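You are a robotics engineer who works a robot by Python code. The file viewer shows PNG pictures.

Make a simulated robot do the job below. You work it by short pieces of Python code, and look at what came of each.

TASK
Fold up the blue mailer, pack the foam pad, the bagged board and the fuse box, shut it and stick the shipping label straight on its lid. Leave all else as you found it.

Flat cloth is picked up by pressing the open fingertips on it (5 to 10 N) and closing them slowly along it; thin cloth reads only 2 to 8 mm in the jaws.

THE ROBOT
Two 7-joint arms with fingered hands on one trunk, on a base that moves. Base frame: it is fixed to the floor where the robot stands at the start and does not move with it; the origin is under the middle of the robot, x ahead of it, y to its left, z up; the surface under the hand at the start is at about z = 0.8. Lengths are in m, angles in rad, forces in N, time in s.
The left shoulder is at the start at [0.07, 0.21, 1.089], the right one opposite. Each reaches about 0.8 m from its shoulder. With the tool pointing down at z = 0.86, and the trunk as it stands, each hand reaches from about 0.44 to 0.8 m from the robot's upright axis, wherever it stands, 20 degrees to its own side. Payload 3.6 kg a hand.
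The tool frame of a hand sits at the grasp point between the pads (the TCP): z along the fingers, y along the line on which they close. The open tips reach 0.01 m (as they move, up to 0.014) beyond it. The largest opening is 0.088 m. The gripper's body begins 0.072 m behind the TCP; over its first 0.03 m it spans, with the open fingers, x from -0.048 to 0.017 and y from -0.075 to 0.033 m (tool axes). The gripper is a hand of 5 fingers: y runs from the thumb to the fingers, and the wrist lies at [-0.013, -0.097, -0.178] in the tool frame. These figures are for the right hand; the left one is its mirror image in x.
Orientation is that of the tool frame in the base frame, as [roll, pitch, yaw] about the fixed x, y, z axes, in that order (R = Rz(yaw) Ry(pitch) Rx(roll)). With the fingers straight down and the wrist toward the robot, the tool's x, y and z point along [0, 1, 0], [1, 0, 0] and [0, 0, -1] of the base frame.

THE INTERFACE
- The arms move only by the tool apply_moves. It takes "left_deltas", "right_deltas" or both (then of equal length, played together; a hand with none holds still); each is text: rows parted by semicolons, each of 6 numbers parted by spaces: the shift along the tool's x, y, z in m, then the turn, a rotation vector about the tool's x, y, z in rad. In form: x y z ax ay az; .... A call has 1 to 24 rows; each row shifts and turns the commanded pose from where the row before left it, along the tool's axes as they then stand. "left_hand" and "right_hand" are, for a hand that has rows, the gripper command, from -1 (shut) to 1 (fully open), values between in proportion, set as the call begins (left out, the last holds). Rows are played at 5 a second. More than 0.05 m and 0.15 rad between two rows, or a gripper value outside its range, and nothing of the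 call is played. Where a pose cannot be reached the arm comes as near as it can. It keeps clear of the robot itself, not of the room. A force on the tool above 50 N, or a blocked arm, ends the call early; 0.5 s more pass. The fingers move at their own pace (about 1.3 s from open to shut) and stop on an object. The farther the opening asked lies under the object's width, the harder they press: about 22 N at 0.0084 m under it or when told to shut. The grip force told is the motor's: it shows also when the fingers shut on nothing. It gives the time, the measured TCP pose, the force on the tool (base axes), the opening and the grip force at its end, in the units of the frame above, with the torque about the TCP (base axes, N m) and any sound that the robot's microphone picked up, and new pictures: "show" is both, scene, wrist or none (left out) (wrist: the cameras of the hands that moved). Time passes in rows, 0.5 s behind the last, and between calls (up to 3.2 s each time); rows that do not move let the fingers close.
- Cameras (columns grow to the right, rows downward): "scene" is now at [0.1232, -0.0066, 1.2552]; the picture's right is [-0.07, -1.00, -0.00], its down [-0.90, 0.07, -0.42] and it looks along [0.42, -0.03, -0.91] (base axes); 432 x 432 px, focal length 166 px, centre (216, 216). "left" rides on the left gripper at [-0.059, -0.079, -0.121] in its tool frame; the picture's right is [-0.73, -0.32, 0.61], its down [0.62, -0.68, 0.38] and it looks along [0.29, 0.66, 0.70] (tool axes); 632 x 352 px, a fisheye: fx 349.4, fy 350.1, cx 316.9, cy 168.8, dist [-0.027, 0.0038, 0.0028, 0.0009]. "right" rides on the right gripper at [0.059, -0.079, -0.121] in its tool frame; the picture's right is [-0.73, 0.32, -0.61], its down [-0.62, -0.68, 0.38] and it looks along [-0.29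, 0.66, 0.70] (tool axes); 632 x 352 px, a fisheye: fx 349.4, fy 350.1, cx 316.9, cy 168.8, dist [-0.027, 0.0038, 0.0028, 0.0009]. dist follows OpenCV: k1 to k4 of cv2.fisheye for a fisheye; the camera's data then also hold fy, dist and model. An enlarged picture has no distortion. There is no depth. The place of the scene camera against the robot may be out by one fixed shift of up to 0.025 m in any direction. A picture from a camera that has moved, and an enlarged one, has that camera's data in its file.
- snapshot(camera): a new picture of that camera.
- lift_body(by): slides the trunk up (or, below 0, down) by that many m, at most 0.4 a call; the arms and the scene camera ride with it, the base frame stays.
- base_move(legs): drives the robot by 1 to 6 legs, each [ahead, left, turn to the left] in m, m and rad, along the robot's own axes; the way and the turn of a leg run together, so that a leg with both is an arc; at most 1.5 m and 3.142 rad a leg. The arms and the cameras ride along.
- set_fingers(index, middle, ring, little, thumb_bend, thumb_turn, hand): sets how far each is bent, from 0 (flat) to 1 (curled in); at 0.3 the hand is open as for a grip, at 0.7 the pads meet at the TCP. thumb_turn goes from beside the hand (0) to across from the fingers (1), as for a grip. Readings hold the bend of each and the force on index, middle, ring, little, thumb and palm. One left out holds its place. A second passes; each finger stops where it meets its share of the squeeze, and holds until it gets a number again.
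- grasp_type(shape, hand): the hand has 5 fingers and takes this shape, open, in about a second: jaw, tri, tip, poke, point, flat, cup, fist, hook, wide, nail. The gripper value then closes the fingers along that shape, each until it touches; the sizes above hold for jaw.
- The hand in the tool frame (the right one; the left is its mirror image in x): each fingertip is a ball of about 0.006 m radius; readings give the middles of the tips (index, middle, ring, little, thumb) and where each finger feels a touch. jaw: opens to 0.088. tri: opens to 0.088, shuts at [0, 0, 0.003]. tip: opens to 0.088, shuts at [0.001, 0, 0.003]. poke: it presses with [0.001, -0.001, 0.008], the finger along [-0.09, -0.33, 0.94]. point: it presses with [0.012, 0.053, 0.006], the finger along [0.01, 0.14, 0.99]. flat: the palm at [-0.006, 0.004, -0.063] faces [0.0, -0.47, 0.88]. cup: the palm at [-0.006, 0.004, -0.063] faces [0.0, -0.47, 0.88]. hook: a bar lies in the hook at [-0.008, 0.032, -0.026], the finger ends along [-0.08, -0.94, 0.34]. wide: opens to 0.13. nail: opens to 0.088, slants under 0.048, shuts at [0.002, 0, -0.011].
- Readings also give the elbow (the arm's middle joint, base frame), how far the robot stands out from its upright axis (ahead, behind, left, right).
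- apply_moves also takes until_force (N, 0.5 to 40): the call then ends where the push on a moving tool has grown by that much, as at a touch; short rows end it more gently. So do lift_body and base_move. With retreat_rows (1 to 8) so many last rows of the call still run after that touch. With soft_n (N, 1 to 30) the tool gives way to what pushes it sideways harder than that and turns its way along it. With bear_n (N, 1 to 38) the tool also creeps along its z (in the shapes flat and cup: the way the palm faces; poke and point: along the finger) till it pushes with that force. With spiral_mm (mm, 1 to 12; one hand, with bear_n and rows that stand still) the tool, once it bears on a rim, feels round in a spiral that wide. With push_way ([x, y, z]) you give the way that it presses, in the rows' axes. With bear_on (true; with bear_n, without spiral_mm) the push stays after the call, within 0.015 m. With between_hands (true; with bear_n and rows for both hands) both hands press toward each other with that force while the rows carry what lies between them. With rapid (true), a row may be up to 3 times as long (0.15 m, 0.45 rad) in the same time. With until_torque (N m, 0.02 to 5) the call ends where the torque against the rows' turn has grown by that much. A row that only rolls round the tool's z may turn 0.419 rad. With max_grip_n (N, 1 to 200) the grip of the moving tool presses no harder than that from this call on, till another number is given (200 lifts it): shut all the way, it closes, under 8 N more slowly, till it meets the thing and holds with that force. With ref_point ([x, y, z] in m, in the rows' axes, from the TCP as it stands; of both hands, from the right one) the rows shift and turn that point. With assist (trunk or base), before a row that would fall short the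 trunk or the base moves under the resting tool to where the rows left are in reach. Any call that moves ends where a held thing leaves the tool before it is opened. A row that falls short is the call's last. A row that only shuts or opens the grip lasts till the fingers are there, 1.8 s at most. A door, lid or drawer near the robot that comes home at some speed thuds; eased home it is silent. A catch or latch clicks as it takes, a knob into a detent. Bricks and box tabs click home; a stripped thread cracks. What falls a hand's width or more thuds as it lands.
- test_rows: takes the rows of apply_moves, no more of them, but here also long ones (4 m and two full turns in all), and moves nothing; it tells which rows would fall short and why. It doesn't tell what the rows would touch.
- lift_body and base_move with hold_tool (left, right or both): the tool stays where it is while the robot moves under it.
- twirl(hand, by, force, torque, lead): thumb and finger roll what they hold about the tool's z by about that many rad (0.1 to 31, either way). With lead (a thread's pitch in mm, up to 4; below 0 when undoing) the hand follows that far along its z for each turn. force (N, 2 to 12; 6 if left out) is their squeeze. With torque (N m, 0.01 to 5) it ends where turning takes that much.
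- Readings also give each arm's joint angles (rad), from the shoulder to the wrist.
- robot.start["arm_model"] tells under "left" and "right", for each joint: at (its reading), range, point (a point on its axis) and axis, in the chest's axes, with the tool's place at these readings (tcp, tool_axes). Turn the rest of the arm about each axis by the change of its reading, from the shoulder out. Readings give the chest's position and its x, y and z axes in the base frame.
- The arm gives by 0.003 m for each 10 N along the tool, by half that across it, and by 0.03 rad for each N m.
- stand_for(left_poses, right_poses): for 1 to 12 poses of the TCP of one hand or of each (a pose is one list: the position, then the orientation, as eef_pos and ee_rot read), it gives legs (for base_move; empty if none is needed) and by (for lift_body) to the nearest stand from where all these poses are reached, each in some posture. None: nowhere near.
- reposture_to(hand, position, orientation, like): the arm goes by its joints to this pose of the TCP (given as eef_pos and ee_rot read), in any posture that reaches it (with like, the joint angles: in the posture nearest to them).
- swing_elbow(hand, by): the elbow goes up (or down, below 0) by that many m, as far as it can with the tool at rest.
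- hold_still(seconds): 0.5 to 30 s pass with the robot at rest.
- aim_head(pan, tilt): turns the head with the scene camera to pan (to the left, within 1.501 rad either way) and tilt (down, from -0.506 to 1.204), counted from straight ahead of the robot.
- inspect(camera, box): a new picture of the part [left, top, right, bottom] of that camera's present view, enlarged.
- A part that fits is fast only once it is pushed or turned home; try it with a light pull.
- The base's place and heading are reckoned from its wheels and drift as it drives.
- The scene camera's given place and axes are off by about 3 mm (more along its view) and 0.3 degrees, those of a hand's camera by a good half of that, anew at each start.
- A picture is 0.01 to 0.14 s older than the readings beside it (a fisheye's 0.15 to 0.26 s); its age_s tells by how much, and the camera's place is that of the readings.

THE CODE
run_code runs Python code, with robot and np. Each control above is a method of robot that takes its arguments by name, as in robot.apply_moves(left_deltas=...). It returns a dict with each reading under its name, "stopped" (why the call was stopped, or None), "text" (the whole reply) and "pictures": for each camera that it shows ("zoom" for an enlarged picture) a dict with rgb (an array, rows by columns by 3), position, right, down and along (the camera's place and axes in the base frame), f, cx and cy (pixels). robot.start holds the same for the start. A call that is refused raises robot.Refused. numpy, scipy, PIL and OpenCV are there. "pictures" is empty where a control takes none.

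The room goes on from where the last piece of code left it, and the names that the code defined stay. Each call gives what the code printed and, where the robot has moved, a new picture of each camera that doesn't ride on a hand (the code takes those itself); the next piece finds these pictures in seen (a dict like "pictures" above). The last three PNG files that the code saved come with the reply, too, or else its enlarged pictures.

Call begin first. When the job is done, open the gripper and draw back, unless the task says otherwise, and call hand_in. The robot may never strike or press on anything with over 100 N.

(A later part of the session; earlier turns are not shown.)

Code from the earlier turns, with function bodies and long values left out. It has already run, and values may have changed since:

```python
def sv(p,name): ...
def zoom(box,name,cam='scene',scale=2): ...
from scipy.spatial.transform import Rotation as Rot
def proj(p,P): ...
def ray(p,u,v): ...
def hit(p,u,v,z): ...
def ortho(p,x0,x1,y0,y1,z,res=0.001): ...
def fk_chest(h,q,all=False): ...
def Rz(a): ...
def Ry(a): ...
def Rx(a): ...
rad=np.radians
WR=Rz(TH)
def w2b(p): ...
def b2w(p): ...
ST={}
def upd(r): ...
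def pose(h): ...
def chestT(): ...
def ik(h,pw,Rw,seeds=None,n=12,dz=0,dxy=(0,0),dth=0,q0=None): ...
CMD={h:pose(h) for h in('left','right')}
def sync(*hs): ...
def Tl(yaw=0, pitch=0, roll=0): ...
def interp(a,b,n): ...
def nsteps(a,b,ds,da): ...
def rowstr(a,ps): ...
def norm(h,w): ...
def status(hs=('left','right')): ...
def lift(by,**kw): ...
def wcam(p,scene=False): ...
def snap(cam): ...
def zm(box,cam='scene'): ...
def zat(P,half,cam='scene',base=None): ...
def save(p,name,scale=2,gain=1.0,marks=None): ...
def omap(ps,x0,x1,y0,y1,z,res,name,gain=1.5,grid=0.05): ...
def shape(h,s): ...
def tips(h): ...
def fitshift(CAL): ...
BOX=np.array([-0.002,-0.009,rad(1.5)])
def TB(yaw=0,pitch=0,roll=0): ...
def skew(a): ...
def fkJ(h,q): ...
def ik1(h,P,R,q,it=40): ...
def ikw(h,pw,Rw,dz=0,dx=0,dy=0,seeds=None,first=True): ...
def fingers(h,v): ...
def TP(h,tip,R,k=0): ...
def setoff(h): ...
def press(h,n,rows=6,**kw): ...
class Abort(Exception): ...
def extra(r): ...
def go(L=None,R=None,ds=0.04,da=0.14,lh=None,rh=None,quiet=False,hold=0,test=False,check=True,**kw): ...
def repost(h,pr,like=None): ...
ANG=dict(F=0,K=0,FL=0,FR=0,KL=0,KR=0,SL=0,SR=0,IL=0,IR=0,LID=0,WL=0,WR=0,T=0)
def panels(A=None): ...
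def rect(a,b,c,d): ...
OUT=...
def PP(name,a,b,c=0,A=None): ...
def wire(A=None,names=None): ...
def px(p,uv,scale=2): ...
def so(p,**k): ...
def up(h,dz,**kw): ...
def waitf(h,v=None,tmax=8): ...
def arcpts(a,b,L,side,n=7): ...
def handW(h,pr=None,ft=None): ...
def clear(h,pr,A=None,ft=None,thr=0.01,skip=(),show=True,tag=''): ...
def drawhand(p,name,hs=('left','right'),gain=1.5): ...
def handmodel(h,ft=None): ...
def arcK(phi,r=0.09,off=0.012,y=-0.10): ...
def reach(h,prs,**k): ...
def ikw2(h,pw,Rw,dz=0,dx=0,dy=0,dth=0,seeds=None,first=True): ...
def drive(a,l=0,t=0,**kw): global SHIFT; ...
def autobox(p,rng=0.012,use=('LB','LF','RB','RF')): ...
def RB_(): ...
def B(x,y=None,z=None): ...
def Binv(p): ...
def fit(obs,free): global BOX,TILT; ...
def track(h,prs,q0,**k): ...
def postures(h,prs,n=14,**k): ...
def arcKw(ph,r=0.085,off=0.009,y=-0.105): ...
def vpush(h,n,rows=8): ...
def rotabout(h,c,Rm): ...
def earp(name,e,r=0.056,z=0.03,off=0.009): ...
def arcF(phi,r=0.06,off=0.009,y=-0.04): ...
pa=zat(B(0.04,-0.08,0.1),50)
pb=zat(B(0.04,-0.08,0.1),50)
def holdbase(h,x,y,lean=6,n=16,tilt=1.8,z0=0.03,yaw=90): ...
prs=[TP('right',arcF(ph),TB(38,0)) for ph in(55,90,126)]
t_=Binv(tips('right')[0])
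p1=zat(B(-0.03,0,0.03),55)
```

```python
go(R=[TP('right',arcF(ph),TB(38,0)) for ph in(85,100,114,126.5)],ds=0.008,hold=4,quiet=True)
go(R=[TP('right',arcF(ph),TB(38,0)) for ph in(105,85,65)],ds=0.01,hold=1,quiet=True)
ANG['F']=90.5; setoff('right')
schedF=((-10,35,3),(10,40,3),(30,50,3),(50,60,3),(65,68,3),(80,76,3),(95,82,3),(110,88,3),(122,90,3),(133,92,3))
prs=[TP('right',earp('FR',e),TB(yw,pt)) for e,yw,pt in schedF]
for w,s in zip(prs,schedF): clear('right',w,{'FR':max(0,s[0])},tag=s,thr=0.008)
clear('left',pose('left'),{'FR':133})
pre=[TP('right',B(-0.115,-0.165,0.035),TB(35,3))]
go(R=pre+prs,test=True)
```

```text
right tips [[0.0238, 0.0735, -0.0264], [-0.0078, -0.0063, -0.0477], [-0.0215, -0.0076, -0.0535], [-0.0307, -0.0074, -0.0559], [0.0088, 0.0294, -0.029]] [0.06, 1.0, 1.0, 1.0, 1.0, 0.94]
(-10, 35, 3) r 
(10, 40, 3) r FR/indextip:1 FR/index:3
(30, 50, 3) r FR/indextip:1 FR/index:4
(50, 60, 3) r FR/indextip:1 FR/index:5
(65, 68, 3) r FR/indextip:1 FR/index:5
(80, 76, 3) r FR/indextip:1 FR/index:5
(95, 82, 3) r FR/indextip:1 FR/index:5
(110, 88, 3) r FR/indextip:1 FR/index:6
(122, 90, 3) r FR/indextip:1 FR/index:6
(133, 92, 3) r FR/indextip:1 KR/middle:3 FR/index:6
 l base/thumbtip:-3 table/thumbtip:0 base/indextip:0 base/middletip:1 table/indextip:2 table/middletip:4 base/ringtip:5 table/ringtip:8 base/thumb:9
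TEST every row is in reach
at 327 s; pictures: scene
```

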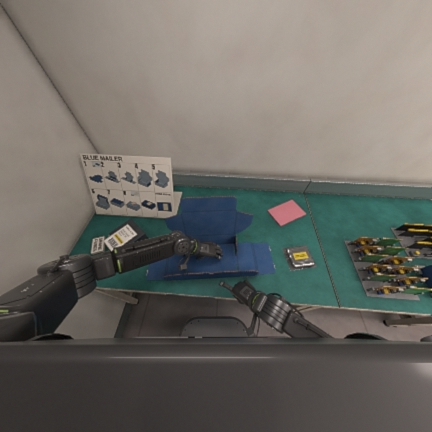

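```python
def refinger(h,v=0.06):
    upd(robot.set_fingers(hand=h,index=v)); waitf(h)
refinger('right')
pre=[TP('right',B(-0.115,-0.165,0.035),TB(35,3))]
prs=[TP('right',earp('FR',e),TB(yw,pt)) for e,yw,pt in schedF]
go(R=pre,quiet=True); go(R=prs,ds=0.01,hold=4)
print(Binv(tips('right')[0]),Binv(earp('FR',133)))
p1=zat(B(-0.02,-0.08,0.03),45); save(p1,'a.png',gain=1.5,marks=wire({'FR':133}))
go(R=TP('right',B(-0.025,-0.18,0.035),TB(88,5)),ds=0.012,hold=3)
p1=zat(B(-0.02,-0.08,0.03),45); save(p1,'b.png',gain=1.5,marks=wire({'FR':92}))
```

```text
right tips [[0.0085, 0.0755, -0.0152], [-0.0078, -0.0063, -0.0477], [-0.0215, -0.0076, -0.0535], [-0.0307, -0.0074, -0.0559], [0.0088, 0.0294, -0.029]] [0.06, 1.0, 1.0, 1.0, 1.0, 0.94]
R p [ 0.0056 -0.1453  0.013 ] err [ 1.  -0.9  1.3] 0.3deg F [ 0.7  0.1 -0.7] w 0.0374 ff [0.7, 0.1, 0.0, 0.0, 0.0, 0.0] q [ 1.3   0.54 -2.51  1.41  0.18  0.36  0.74]
[-0.027  -0.0766  0.04  ] [-0.0296 -0.0814  0.0308]
R p [ 0.012  -0.2427  0.0133] err [2.2 0.  0. ] 0.1deg F [0.1 0.6 0.5] w 0.0421 ff [0.0, 0.0, 0.1, 0.0, 0.0, 0.0] q [ 1.2   0.8  -2.33  1.3  -0.1   0.57  0.83]
at 345 s; pictures: scene, a.png, b.png
```

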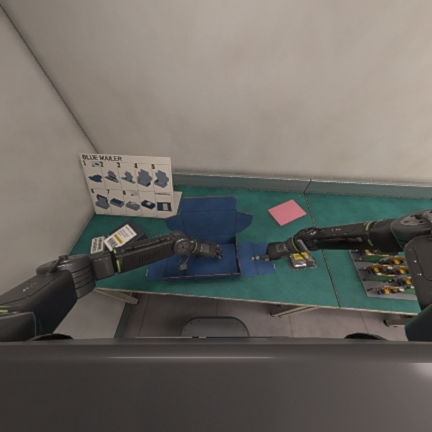

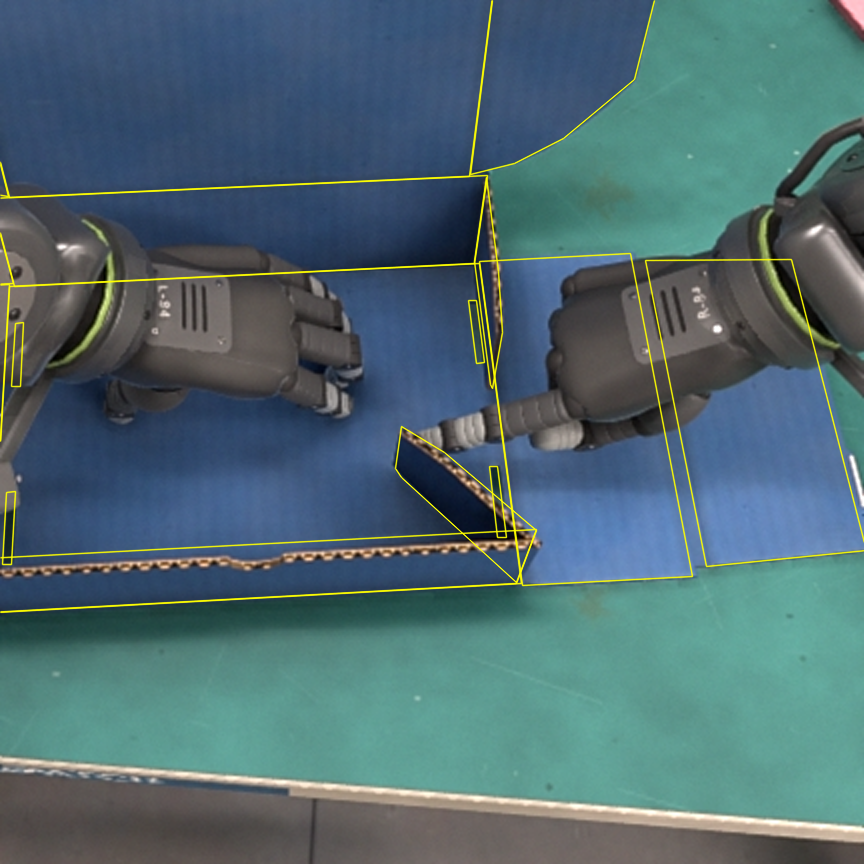

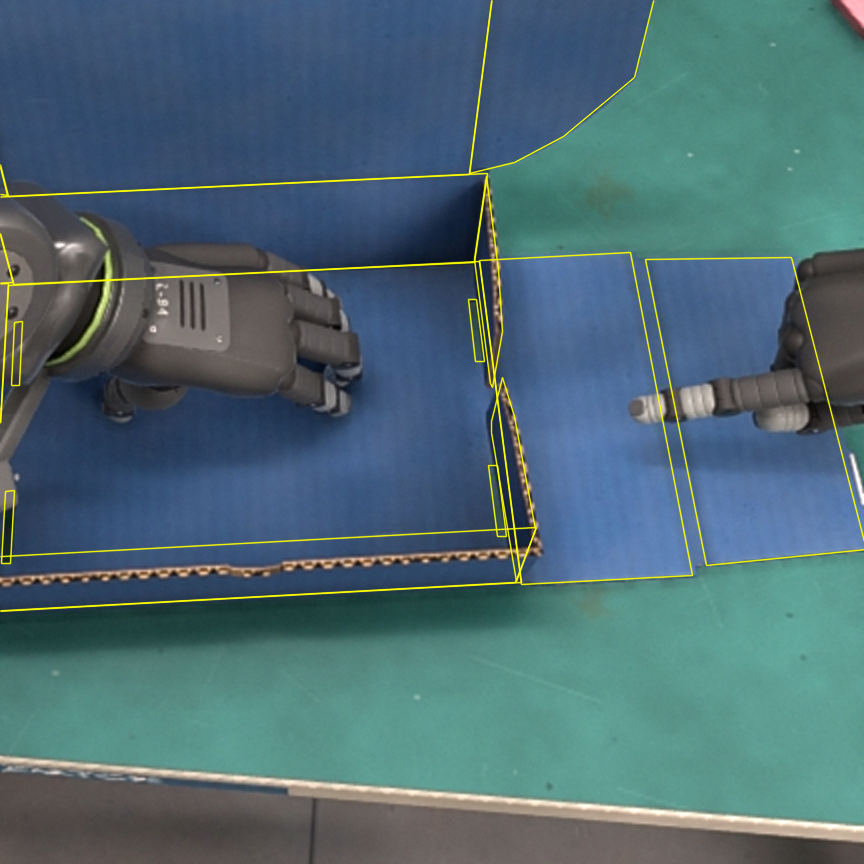

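```python
ANG.update(F=83.5,FR=93)
sync('left'); up('left',0.03,ds=0.015,quiet=True)
go(L=[(B(-0.01,0.03,0.13),TB(-90,0)),(B(-0.08,0.17,0.17),TB(-70,0))],R=TP('right',B(-0.02,-0.19,0.14),TB(88,5)))
shape('right','jaw'); shape('left','point'); fingers('left',[0.06,1,1,1,1,1]); waitf('left')
go(L=(B(-0.16,0.2,0.14),TB(-50,0)),hold=2)
pD=zat([0.08,0.41,0.03],40); save(pD,'a.png',gain=1.7)
p1=zat(B(0.02,0,0.05),75); autobox(p1); save(p1,'b.png',gain=1.5,marks=wire())
```

```text
L p [-0.0733  0.1842  0.1637] err [ 2.2  6.9 -6.3] 0.8deg F [-0.2  0.4 -0.8] w 0.0827 ff [0.0, 0.0, 0.0, 0.0, 0.0, 0.1] q [ 0.5   1.32 -1.22  2.29  1.05 -0.58 -0.22]
R p [ 0.0184 -0.2539  0.1194] err [ 3.  -1.5  1.1] 0.1deg F [ 0.5  0.4 -0.2] w 0.0421 ff [0.0, 0.0, 0.0, 0.0, 0.0, 0.0] q [ 1.47  1.04 -2.31  1.63 -0.52  0.61  1.25]
left tips [[-0.0084, 0.0717, -0.0115], [0.0079, -0.0057, -0.048], [0.0216, -0.0078, -0.0522], [0.0317, -0.0083, -0.0562], [-0.0113, 0.0301, -0.0284]] [0.09, 1.0, 1.0, 1.0, 1.0, 0.91]
L p [-0.1557  0.205   0.1325] err [ 1.4  2.5 -7.5] 0.6deg F [0.3 0.2 0.3] w 0.0303 ff [0.1, 0.0, 0.1, 0.1, 0.0, 0.1] q [ 0.    1.44 -1.14  2.43 -0.01 -0.51  0.82]
slots found 4
BOX [0.0139 0.0124] 3.2 TILT 0.0 [0. 0.] {} res mm [ 0.2  0.2 -0.2 -0.   0.2  1.5 -0.2 -1.4]
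at 359 s; pictures: scene, a.png, b.png
```

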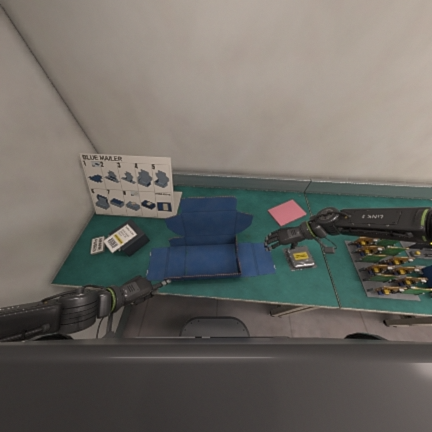

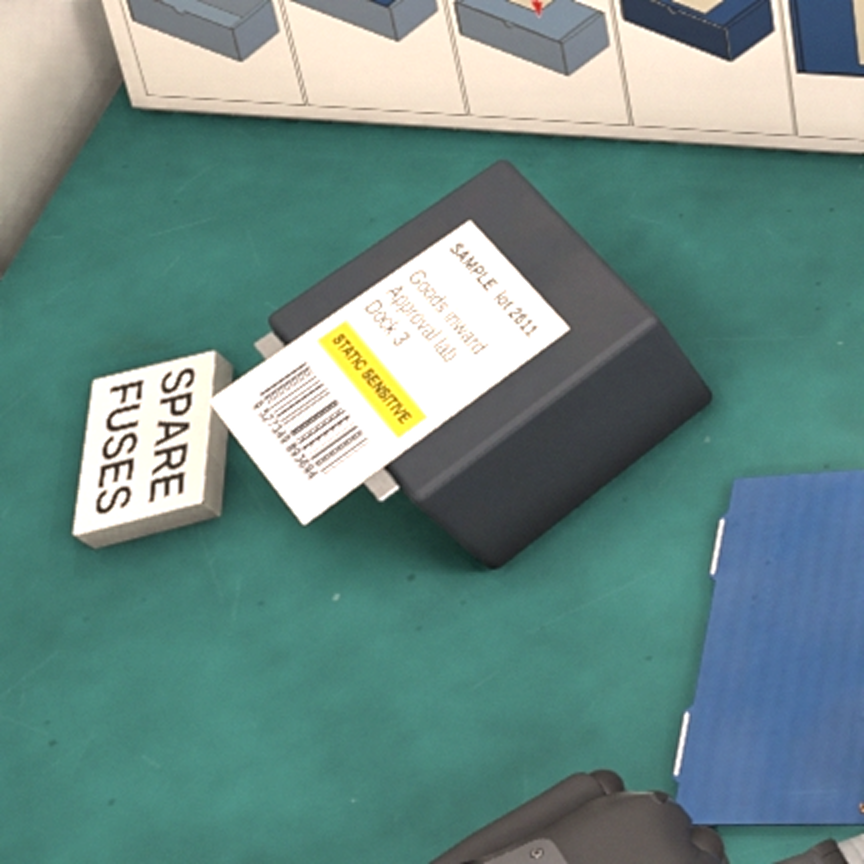

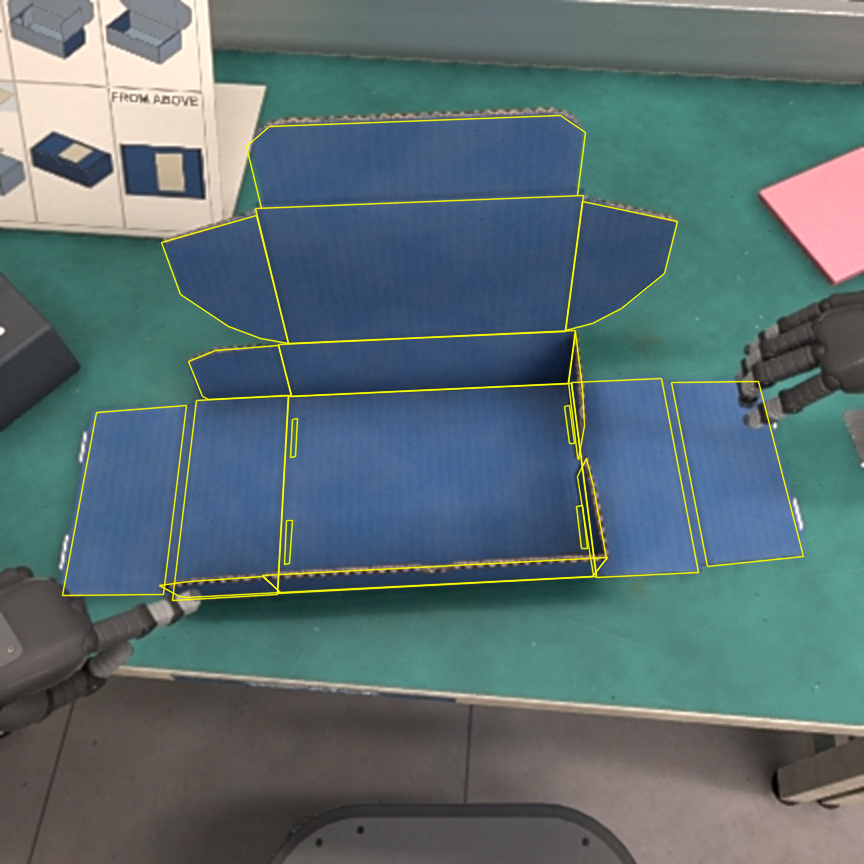

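```python
def H(p,uv,z): return hit(p,*px(p,uv),z)
def height(p,top,bot):
    b_=H(p,bot,0); zs=np.arange(0,0.15,0.0005); d=[np.linalg.norm(H(p,top,z)[:2]-b_[:2]) for z in zs]; return b_,zs[int(np.argmin(d))],min(d)
print(height(pD,(658,316),(714,398)),height(pD,(415,503),(497,573)))
hD=0.075
print([H(pD,uv,hD).round(3) for uv in[(658,316),(415,503),(268,322),(503,158)]])
print('fuse',height(pD,(204,503),(220,516)),height(pD,(73,534),(95,549)))
setoff('left')
schedK=((-8,100,5),(10,100,5),(30,100,5),(50,95,5),(65,92,5),(80,88,5),(95,84,5),(110,82,5),(122,80,5),(133,80,5))
prsK=[TP('left',earp('KL',e),TB(-yw,pt)) for e,yw,pt in schedK]
prsF=[TP('left',earp('FL',e),TB(-yw,pt)) for e,yw,pt in schedF]
n,P,r=handW('left',prsK[0]); print([(n[i],P[i].round(3),r[i]) for i in range(len(n)) if P[i,1]+r[i]>0.29 ])
preF=[TP('left',B(-0.12,0.165,0.12),TB(-35,3)),TP('left',B(-0.115,0.165,0.035),TB(-35,3))]
go(L=preF+prsF,test=True)
preK=[TP('left',B(0.04,0.21,0.06),TB(-90,0)),TP('left',B(0.10,0.205,0.05),TB(-98,0)),TP('left',B(0.10,0.17,0.035),TB(-100,5))]
for w in preK: clear('left',w)
n,P,r=handW('left',preK[1]); print([(n[i],P[i].round(3),r[i]) for i in range(len(n)) if P[i,1]+r[i]>0.30 ])
go(L=preK+prsK,test=True)
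```

```text
(array([0.1097, 0.3068, 0.    ]), np.float64(0.0725), np.float64(0.0006398258719987682)) (array([ 0.0285,  0.3782, -0.    ]), np.float64(0.0725), np.float64(0.000852824329931894))
[array([0.109, 0.305, 0.075]), array([0.027, 0.377, 0.075]), array([0.105, 0.463, 0.075]), array([0.187, 0.392, 0.075])]
fuse (array([0.0532, 0.5036, 0.    ]), np.float64(0.013000000000000001), np.float64(0.0004076570838719726)) (array([0.0382, 0.5503, 0.    ]), np.float64(0.0155), np.float64(0.0002865737822825239))
left tips [[-0.0084, 0.0717, -0.0115], [0.0079, -0.0057, -0.048], [0.0216, -0.0078, -0.0522], [0.0317, -0.0083, -0.0562], [-0.0113, 0.0301, -0.0284]] [0.08, 1.0, 1.0, 1.0, 1.0, 0.91]
[('wrist', array([0.144, 0.363, 0.18 ]), np.float64(0.048)), ('wrist', array([0.14 , 0.334, 0.147]), np.float64(0.04)), ('wrist', array([0.137, 0.308, 0.121]), np.float64(0.033)), ('cam', array([0.067, 0.357, 0.133]), np.float64(0.022)), ('cam', array([0.093, 0.338, 0.135]), np.float64(0.012)), ('palm', array([0.154, 0.286, 0.109]), np.float64(0.016)), ('palm', array([0.136, 0.288, 0.109]), np.float64(0.016)), ('palm', array([0.118, 0.29 , 0.109]), np.float64(0.016)), ('thumb', array([0.117, 0.282, 0.083]), np.float64(0.013)), ('thumb', array([0.114, 0.282, 0.072]), np.float64(0.013)), ('thumb', array([0.11 , 0.278, 0.062]), np.float64(0.013))]
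TEST every row is in reach
 l 
 l 
 l 
[('wrist', array([0.138, 0.389, 0.216]), np.float64(0.048)), ('wrist', array([0.135, 0.362, 0.18 ]), np.float64(0.04)), ('wrist', array([0.134, 0.339, 0.153]), np.float64(0.033)), ('cam', array([0.061, 0.384, 0.168]), np.float64(0.022)), ('cam', array([0.088, 0.366, 0.168]), np.float64(0.012)), ('palm', array([0.149, 0.301, 0.124]), np.float64(0.016)), ('palm', array([0.151, 0.319, 0.138]), np.float64(0.016)), ('palm', array([0.13 , 0.284, 0.109]), np.float64(0.016)), ('palm', array([0.131, 0.302, 0.124]), np.float64(0.016)), ('palm', array([0.133, 0.32 , 0.138]), np.float64(0.016)), ('palm', array([0.112, 0.286, 0.109]), np.float64(0.016)), ('palm', array([0.114, 0.304, 0.124]), np.float64(0.016)), ('palm', array([0.115, 0.322, 0.138]), np.float64(0.016)), ('middle', array([0.125, 0.294, 0.074]), np.float64(0.007)), ('middletip', array([0.125, 0.298, 0.087]), np.float64(0.007)), ('ring', array([0.138, 0.296, 0.079]), np.float64(0.007)), ('ringtip', array([0.139, 0.299, 0.091]), np.float64(0.007)), ('little', array([0.148, 0.296, 0.084]), np.float64(0.007)), ('littletip', array([0.149, 0.299, 0.095]), np.float64(0.007)), ('thumb', array([0.115, 0.316, 0.113]), np.float64(0.013)), ('thumb', array([0.111, 0.316, 0.101]), np.float64(0.013)), ('thumb', array([0.108, 0.313, 0.091]), np.float64(0.013)), ('thumb', array([0.105, 0.306, 0.081]), np.float64(0.0085)), ('thumb', array([0.103, 0.298, 0.073]), np.float64(0.0085))]
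TEST left hand would fall short: row 11 (row 11: the arm is stretched; short by 0.021 m and 0.052 rad; another posture of the arm reaches the last pose; with assist the robot looks for a place from which the rows are in reach)
at 359 s; pictures: scene
```

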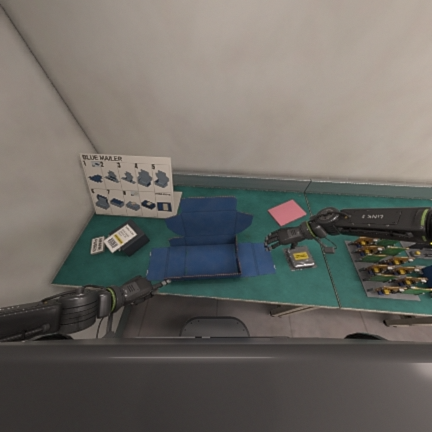

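```python
go(R=[(B(0,-0.1,0.14),TB(90,0)),(B(0.0,-0.015,0.11),TB(90,0))],quiet=True)
holdbase('right',0.0,-0.015,tilt=1.0,n=14)
go(L=preF,quiet=True); go(L=prsF,ds=0.01,hold=4)
print(Binv(tips('left')[0]),Binv(earp('FL',133)))
p1=zat(B(-0.02,0.08,0.03),45); save(p1,'a.png',gain=1.5,marks=wire({'FL':133}))
go(L=TP('left',B(-0.025,0.17,0.04),TB(-88,3)),ds=0.012,hold=3)
p1=zat(B(-0.02,0.08,0.03),45); save(p1,'b.png',gain=1.5,marks=wire({'FL':92}))
```

```text
>> stopped in row 4 (right hand): the force on the tool changed by as much as was asked; the commanded pose now lies on the row's line, as far along as the tool got
R p [ 0.0151 -0.0037  0.0099] err [0. 0. 0.] 0.0deg F [ 0.2 -3.6 15.8] w 0.0805 ff [0.0, 7.3, 0.0, 0.1, 8.3, 0.0] q [ 1.19  0.3  -2.3   1.4  -1.07  0.07  2.05]
L p [-0.0169  0.1644  0.0133] err [ 0.4  1.5 -7.8] 0.9deg F [ 0.6  1.5 -0.6] w 0.0351 ff [0.9, 0.1, 0.0, 0.1, 0.0, 0.0] q [ 1.21  0.71 -2.35  1.5  -0.12  0.29  0.95]
[-0.0385  0.0766  0.0356] [-0.0336  0.0814  0.0363]
L p [-0.0183  0.2532  0.0145] err [  0.3   1.  -10.3] 0.7deg F [0.1 0.4 0.3] w 0.0357 ff [0.1, 0.0, 0.1, 0.0, 0.0, 0.0] q [ 1.16  0.91 -2.28  1.43 -0.19  0.45  0.92]
at 380 s; pictures: scene, a.png, b.png
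```

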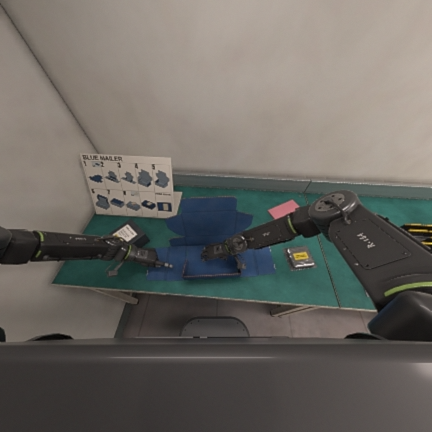

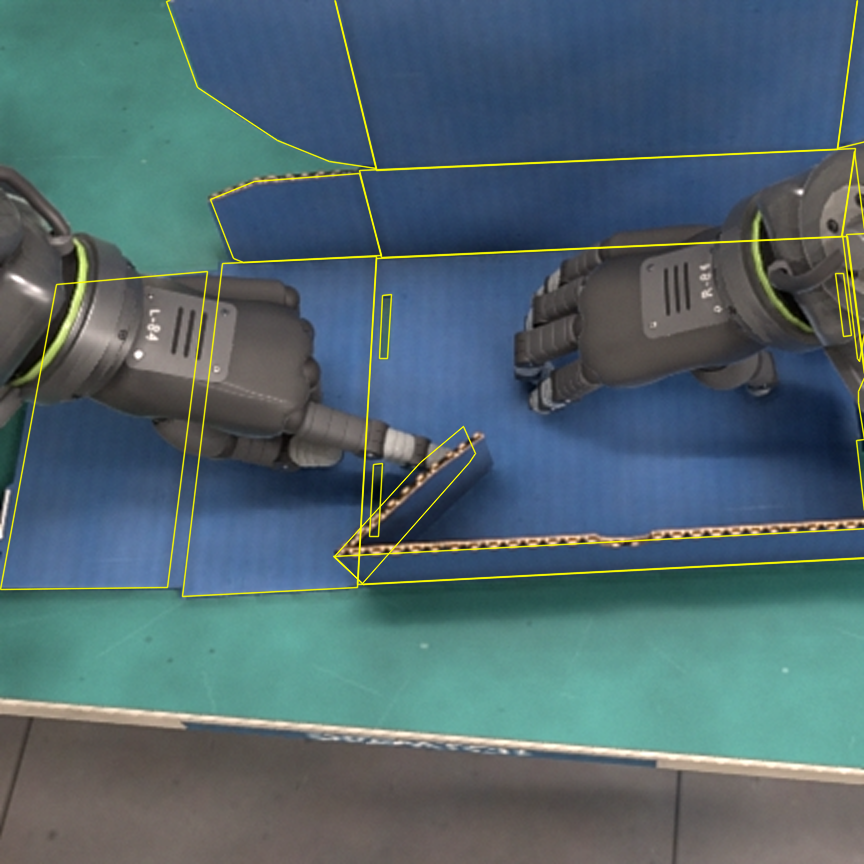

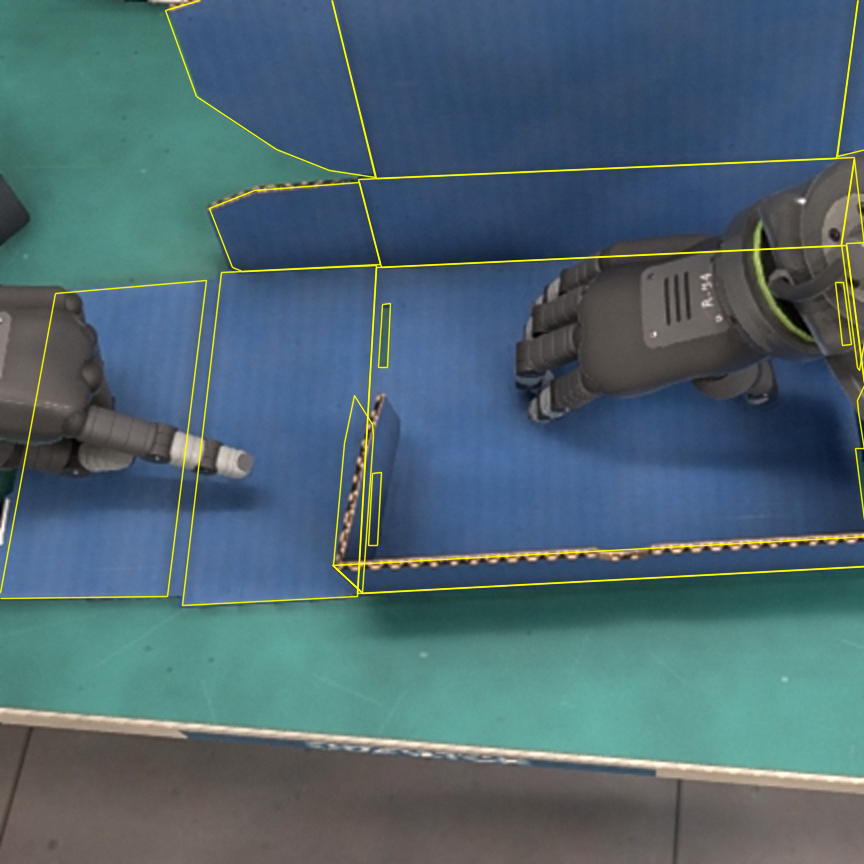

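```python
ANG['FL']=101
def settle(*hs):
    upd(robot.hold_still(seconds=0.5)); sync(*hs)
def release(h,dz=0.03):
    sync(h); up(h,dz,ds=0.015,quiet=True); settle(h)
release('right'); settle('left'); up('left',0.05,quiet=True)
lift(-0.07,hold_tool='both'); refinger('left'); sync()
holdbase('right',0.0,-0.015,tilt=1.0,n=14)
schedK=((-8,98,5),(10,98,5),(30,98,5),(50,94,5),(65,92,5),(80,88,5),(95,84,5),(110,82,5),(122,80,5),(131,80,5))
prsK=[TP('left',earp('KL',e),TB(-yw,pt)) for e,yw,pt in schedK]
preK=[TP('left',B(0.04,0.18,0.085),TB(-90,3)),TP('left',B(0.108,0.18,0.085),TB(-96,3)),TP('left',B(0.104,0.17,0.036),TB(-98,5))]
for w in preK+interp(preK[0],preK[1],4): clear('left',w)
go(L=preK+prsK,test=True)
```

```text
left tips [[-0.0089, 0.0781, -0.016], [0.0079, -0.0057, -0.048], [0.0216, -0.0078, -0.0522], [0.0317, -0.0083, -0.0562], [-0.0113, 0.0301, -0.0284]] [0.03, 1.0, 1.0, 1.0, 1.0, 0.91]
  >> stopped in row 4 (right hand): the force on the tool changed by as much as was asked; the commanded pose now lies on the row's line, as far along as the tool got
R p [ 0.0138 -0.0033  0.0109] err [0. 0. 0.] 0.0deg F [ 0.6 -2.7 13.7] w 0.0784 ff [0.0, 7.9, 0.1, 0.0, 5.9, 0.0] q [ 1.5   0.24 -2.53  1.67 -0.91 -0.09  2.14]
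 l 
 l 
 l 
 l 
 l 
 l 
 l 
TEST every row is in reach
at 396 s; pictures: scene
```

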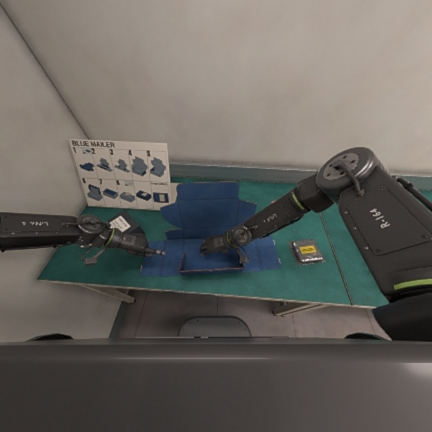

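```python
def status(hs=('left','right')):
    for h in hs:
        p,R=pose(h); F=WR.T@np.array(ST[h+'_wrist_force']); 
        e=p-CMD[h][0]; ea=np.degrees(np.linalg.norm(Rot.from_matrix(R.T@CMD[h][1]).as_rotvec()))
        print(h[0].upper(),'p',p.round(4),'err',(e*1000).round(1),'%.1fdeg'%ea,'F',F.round(1),'w',ST[h+'_grip_width'],'ff',ST[h+'_finger forces'],'q',np.round(ST[h+'_joint angles'],2),'el',b2w(ST[h+'_elbow']).round(2))
status(['left'])
go(L=preK,ds=0.02); go(L=prsK,ds=0.01,hold=4)
print(Binv(tips('left')[0]),Binv(earp('KL',131)))
p1=zat(B(0.02,0.08,0.03),45); save(p1,'a.png',gain=1.5,marks=wire({'KL':131}))
go(L=TP('left',B(0.02,0.17,0.04),TB(-80,3)),ds=0.012,hold=3)
p1=zat(B(0.02,0.08,0.03),45); save(p1,'b.png',gain=1.5,marks=wire({'KL':92}))
```

```text
L p [-0.0184  0.252   0.0675] err [-1.4 -1.  -0.3] 0.0deg F [ 0.   0.6 -0.1] w 0.034 ff [0.1, 0.1, 0.0, 0.1, 0.0, 0.0] q [ 1.66  1.11 -2.53  1.84 -0.54  0.44  1.35] el [-0.16  0.48  0.46]
L p [0.1249 0.2641 0.0123] err [ 1.4  0.8 -1. ] 0.3deg F [ 0.3  0.1 -0.2] w 0.034 ff [0.0, 0.1, 0.0, 0.0, 0.1, 0.0] q [ 1.16  0.67 -1.97  0.83 -0.46  1.04  1.09] el [-0.08  0.38  0.37]
L p [0.0327 0.1744 0.0149] err [0.1 0.9 1.6] 0.0deg F [-1.1  0.8  0.1] w 0.0353 ff [0.9, 0.0, 0.0, 0.1, 0.0, 0.0] q [ 1.29  0.88 -2.2   1.65 -0.6   0.25  1.55] el [-0.12  0.43  0.4 ]
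[0.0349 0.083  0.0405] [0.0322 0.0831 0.0361]
L p [0.0146 0.2604 0.0176] err [-0.8  0.  -2.3] 0.3deg F [ 0.2 -0.5  0.2] w 0.0387 ff [0.0, 0.1, 0.0, 0.0, 0.0, 0.0] q [ 1.28  1.08 -2.17  1.63 -0.61  0.41  1.42] el [-0.16  0.47  0.41]
at 411 s; pictures: scene, a.png, b.png
```

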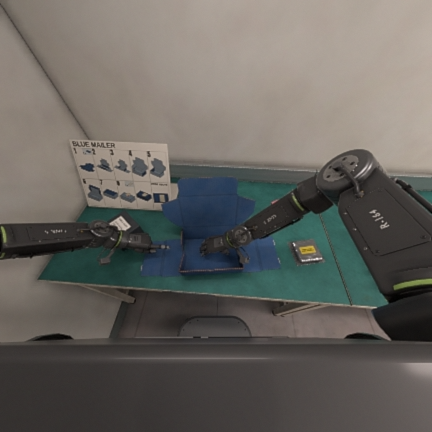

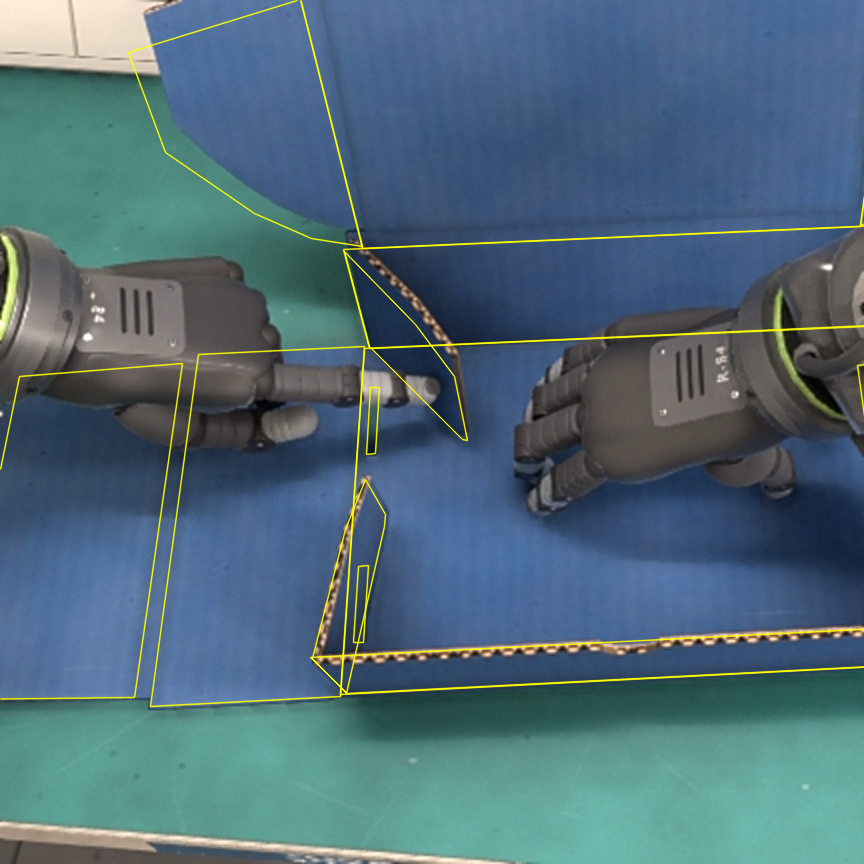

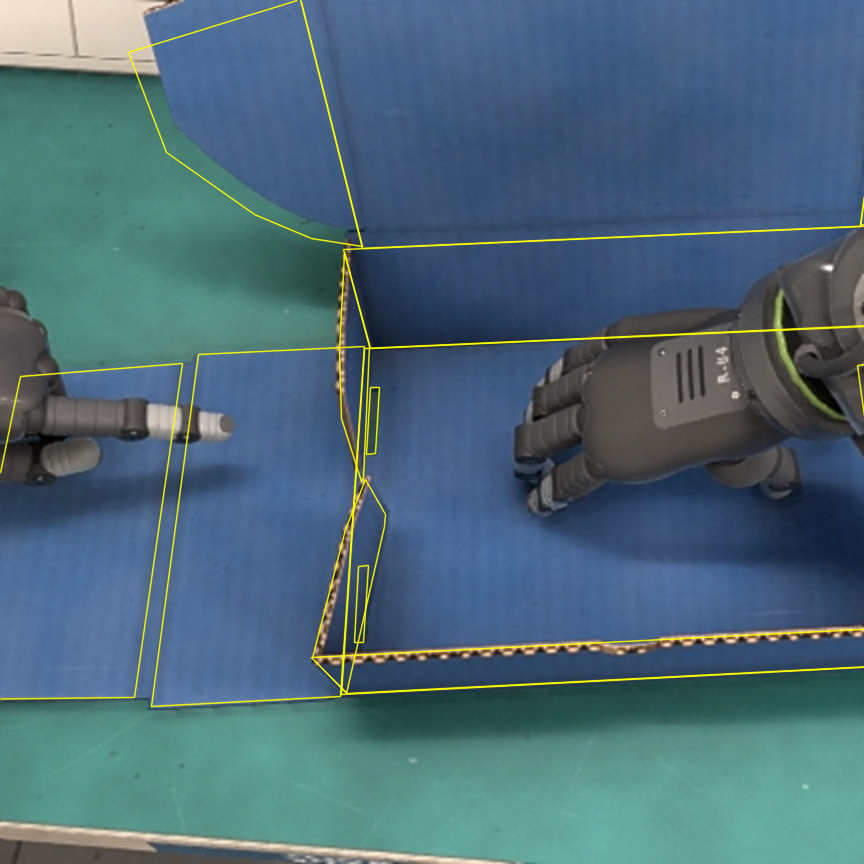

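```python
ANG.update(KL=90,K=78)
refinger('left')
pre=[TP('left',B(0.06,0.165,0.04),TB(-88,8)),TP('left',B(0.108,0.15,0.045),TB(-96,10)),TP('left',B(0.108,0.095,0.052),TB(-98,12))]
push=TP('left',B(0.085,0.095,0.054),TB(-98,12))
a=CMD['left']
for w in pre:
    for x in interp(a,w,3): clear('left',x,thr=0.006)
    a=w
clear('left',push,{'K':90}); clear('right',pose('right'),{'K':92},thr=0.02)
n,P,r=handW('left',pre[1]); print([(n[i],P[i].round(3),r[i]) for i in range(len(n)) if P[i,1]+r[i]>0.295 and P[i,2]-r[i]<0.085])
go(L=pre+[push],test=True)
```

```text
left tips [[-0.0103, 0.0775, -0.0162], [0.0079, -0.0057, -0.048], [0.0216, -0.0078, -0.0522], [0.0317, -0.0083, -0.0562], [-0.0113, 0.0301, -0.0284]] [0.04, 1.0, 1.0, 1.0, 1.0, 0.91]
 l 
 l 
 l 
 l 
 l 
 l 
 l 
 l 
 l 
 l K/indextip:0 K/index:2 KL/index:4 WL/index:9 LID/index:10
 r base/thumbtip:-1 base/indextip:-1 base/middletip:0 table/thumbtip:2 table/indextip:2 table/middletip:3 base/ringtip:5 table/ringtip:8 base/thumb:10 base/index:11 base/middle:13 table/thumb:13 table/index:14 table/middle:15 base/ring:18
[]
TEST every row is in reach
at 416 s; pictures: scene
```

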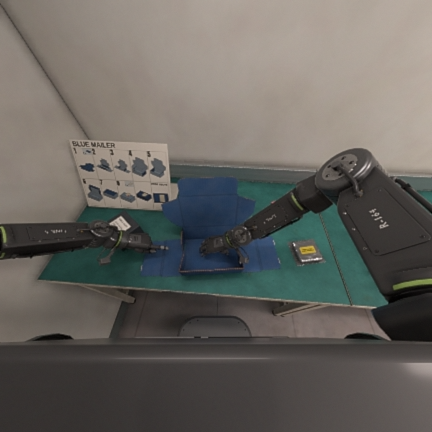

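```python
go(L=pre,ds=0.02,quiet=True)
push=TP('left',B(0.083,0.095,0.054),TB(-98,12))
go(L=push,ds=0.005,hold=4); print(Binv(tips('left')[0]))
p1=zat(B(0.04,0.0,0.08),70); save(p1,'a.png',gain=1.5,marks=wire({'K':90}))
go(L=pre[2],ds=0.006,hold=3,quiet=True)
p1=zat(B(0.04,0.0,0.08),70); save(p1,'b.png',gain=1.5,marks=wire({'K':88}))
```

```text
L p [0.1091 0.1834 0.021 ] err [ 1.3  0.2 -1. ] 0.2deg F [-0.4  0.3  0.7] w 0.0325 ff [0.0, 0.0, 0.0, 0.0, 0.0, 0.0] q [ 1.17  0.67 -1.96  1.06 -0.42  0.9   1.15] el [-0.08  0.38  0.36]
[0.085  0.0964 0.0505]
at 426 s; pictures: scene, a.png, b.png
```

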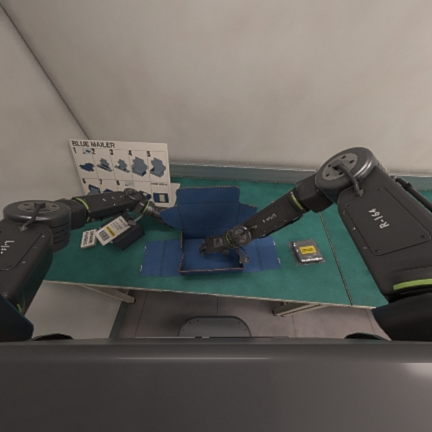

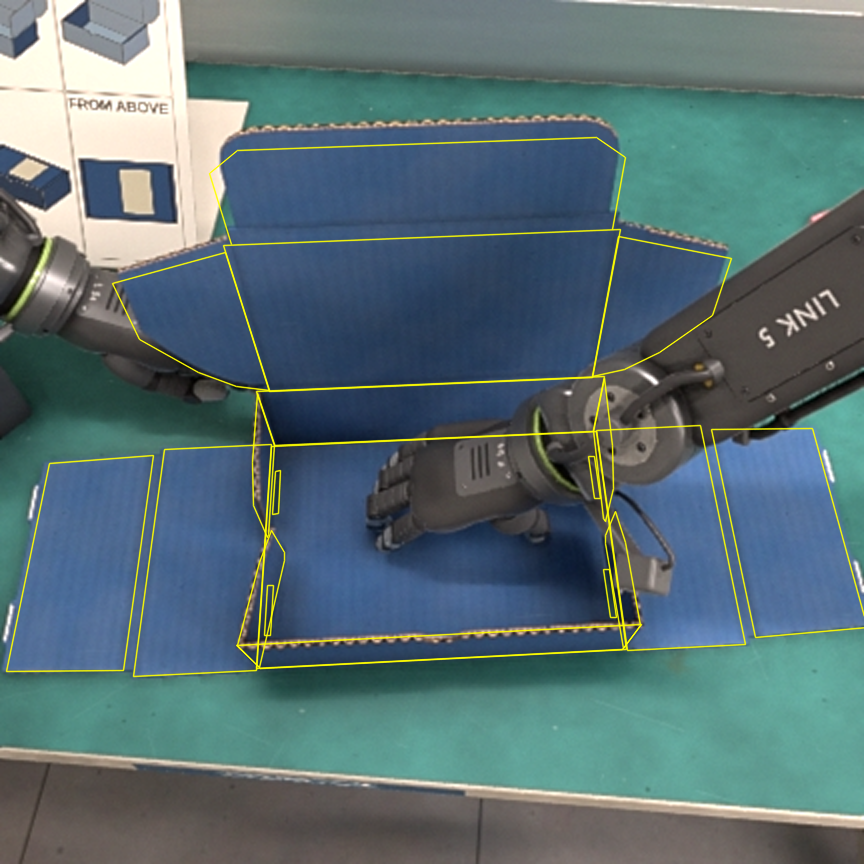

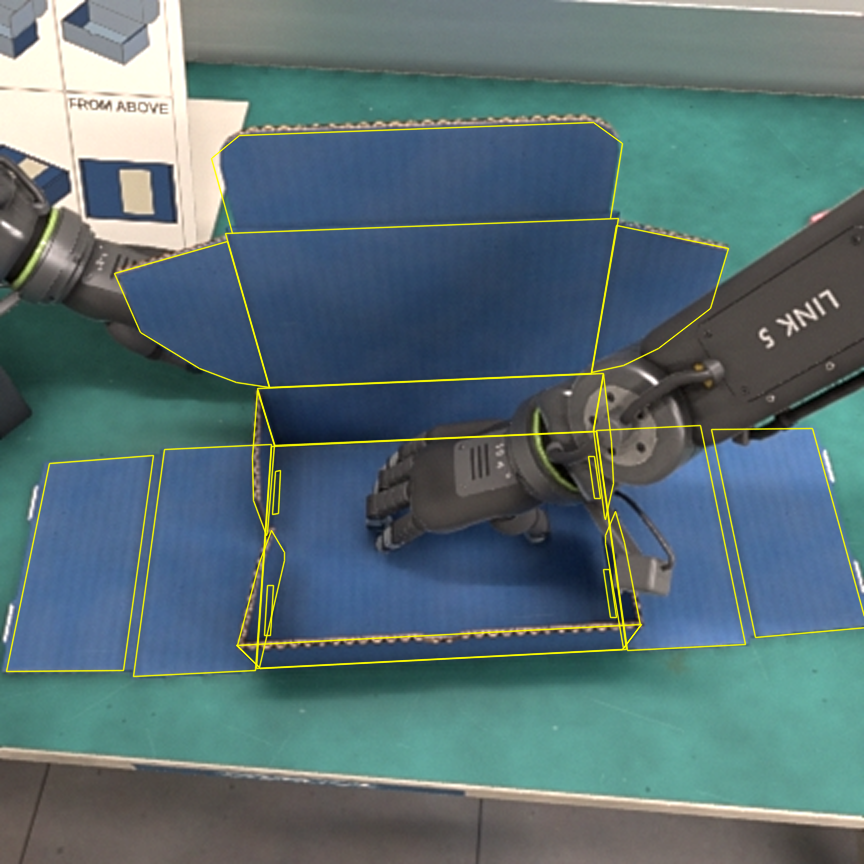

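```python
ANG['K']=88
go(L=[pre[1],pre[0],TP('left',B(0.0,0.19,0.12),TB(-75,5))],ds=0.02,quiet=True)
release('right',0.02)
drive(-0.10,hold_tool='both'); lift(0.04,hold_tool='both')
p1=zat(B(0.0,0,0.03),70); autobox(p1)
holdbase('right',0.0,0.0,tilt=1.0,n=8)
def slide(h,target,n=8):
    global BOX
    sync(h); p,R=CMD[h]; pb=Binv(p); b0=BOX.copy(); BOX=np.array(target,float); p2=B(pb); R2=Rz(BOX[2]-b0[2])@R
    go(**{h[0].upper():(p2,R2)},ds=0.008,da=0.02,hold=2,bear_n=n,bear_on=True,push_way=(R.T@np.array([0,0,-1.])).round(4).tolist())
slide('right',[-0.088,0.0,rad(-3.9)])
p1=zat(B(0.0,0,0.03),80); autobox(p1); save(p1,'a.png',gain=1.5,marks=wire())
```

```text
robot [-0.4863 -0.0023  0.    ] 0.002
slots found 0
  >> stopped in row 4 (right hand): the force on the tool changed by as much as was asked; the commanded pose now lies on the row's line, as far along as the tool got
R p [0.0135 0.0124 0.011 ] err [0. 0. 0.] 0.0deg F [-1.5 -1.6  8.4] w 0.0782 ff [0.1, 4.0, 0.1, 0.0, 4.5, 0.1] q [ 1.15  0.24 -2.04  1.05 -0.84  0.43  1.73] el [-0.14 -0.26  0.37]
R p [-0.0854 -0.0001  0.011 ] err [ 3.  -0.2  0. ] 0.2deg F [5.1 0.1 7.3] w 0.0749 ff [3.0, 2.0, 0.1, 0.0, 5.8, 0.0] q [ 1.42  0.18 -2.57  1.59 -0.71 -0.21  2.05] el [-0.12 -0.25  0.44]
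slots found 0
at 447 s; pictures: scene, a.png
```

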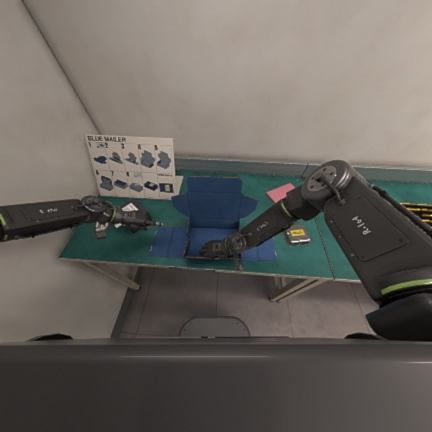

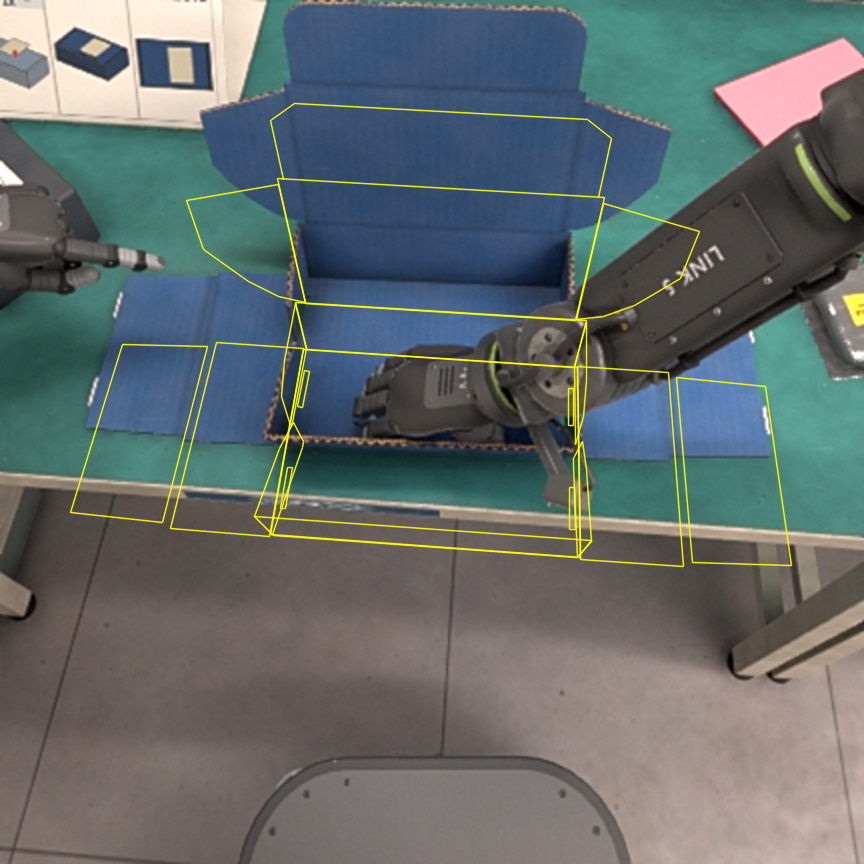

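```python
sync('right'); p,R=CMD['right']; go(R=[(p+[0.003,0,0.012],R),(p+[0.03,0,0.03],R),(p+[0.03,0,0.11],R),(p+[0.0,-0.2,0.15],R)],ds=0.02); settle()
p1=zat([-0.02,0,0.03],70); save(p1,'a.png',gain=1.5)
```

```text
R p [-0.0862 -0.202   0.1564] err [-0.8 -1.8 -4.6] 0.3deg F [ 0.4  0.1 -0.5] w 0.086 ff [0.0, 0.1, 0.0, 0.0, 0.0, 0.0] q [ 1.57  1.17 -2.17  2.03  1.86 -0.47 -1.04] el [-0.27 -0.48  0.49]
at 454 s; pictures: scene, a.png
```

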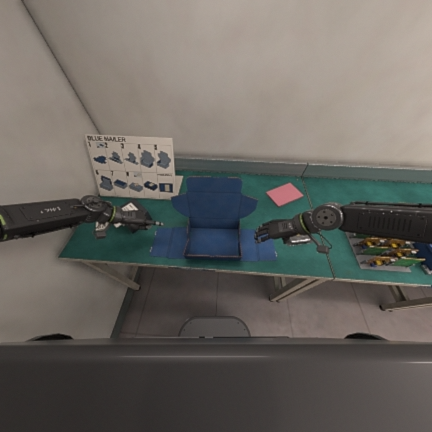

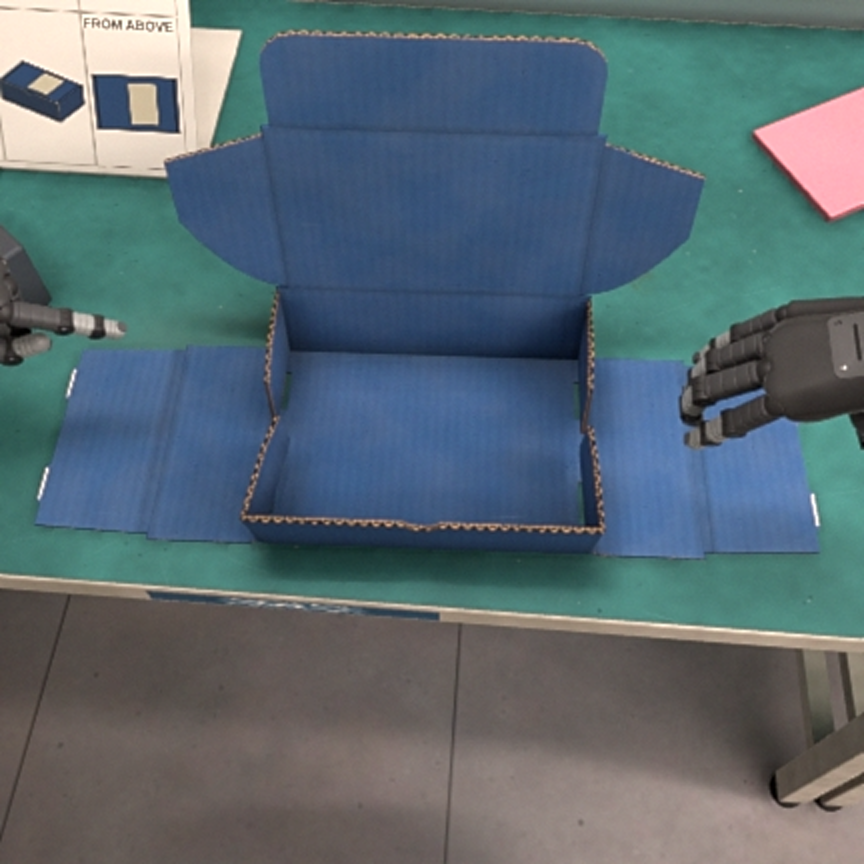

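```python
BOX=np.array([-0.02,0,-0.03])
OUT['IL']=OUT['IR']=[(0,-0.074),(0.073,-0.0715),(0.073,0.0715),(0,0.074),(0,-0.074)]
fit([(p1,(36,524),'IL',0.073,-0.0715),(p1,(83,350),'IL',0.073,0.0715),(p1,(819,552),'IR',0.073,-0.0715),(p1,(146,539),'SL',0.075,-0.078),(p1,(703,557),'SR',0.075,-0.078),(p1,(186,346),'SL',0.075,0.078),(p1,(245,519),'F',0.075,0.113),(p1,(603,530),'F',0.075,-0.113),(p1,(278,287),'K',0.075,0.113),(p1,(592,296),'K',0.075,-0.113)],['box','F','K'])
save(p1,'a.png',gain=1.5,marks=wire()+[np.array([[-0.137+0.068*y,y,0] for y in(-0.3,0.3)])])
```

```text
BOX [-0.0163  0.0019] -1.8 TILT 0.0 [0. 0.] {'F': 79.5, 'K': 84.0} res mm [ 0.5  1.4  1.7  0.2 -0.3 -0.2  2.1 -0.2 -0.4  0.   2.3  0.2 -3.3 -0.5  0.4  0.1 -1.   0.  -1.4 -0.1]
at 454 s; pictures: a.png
```

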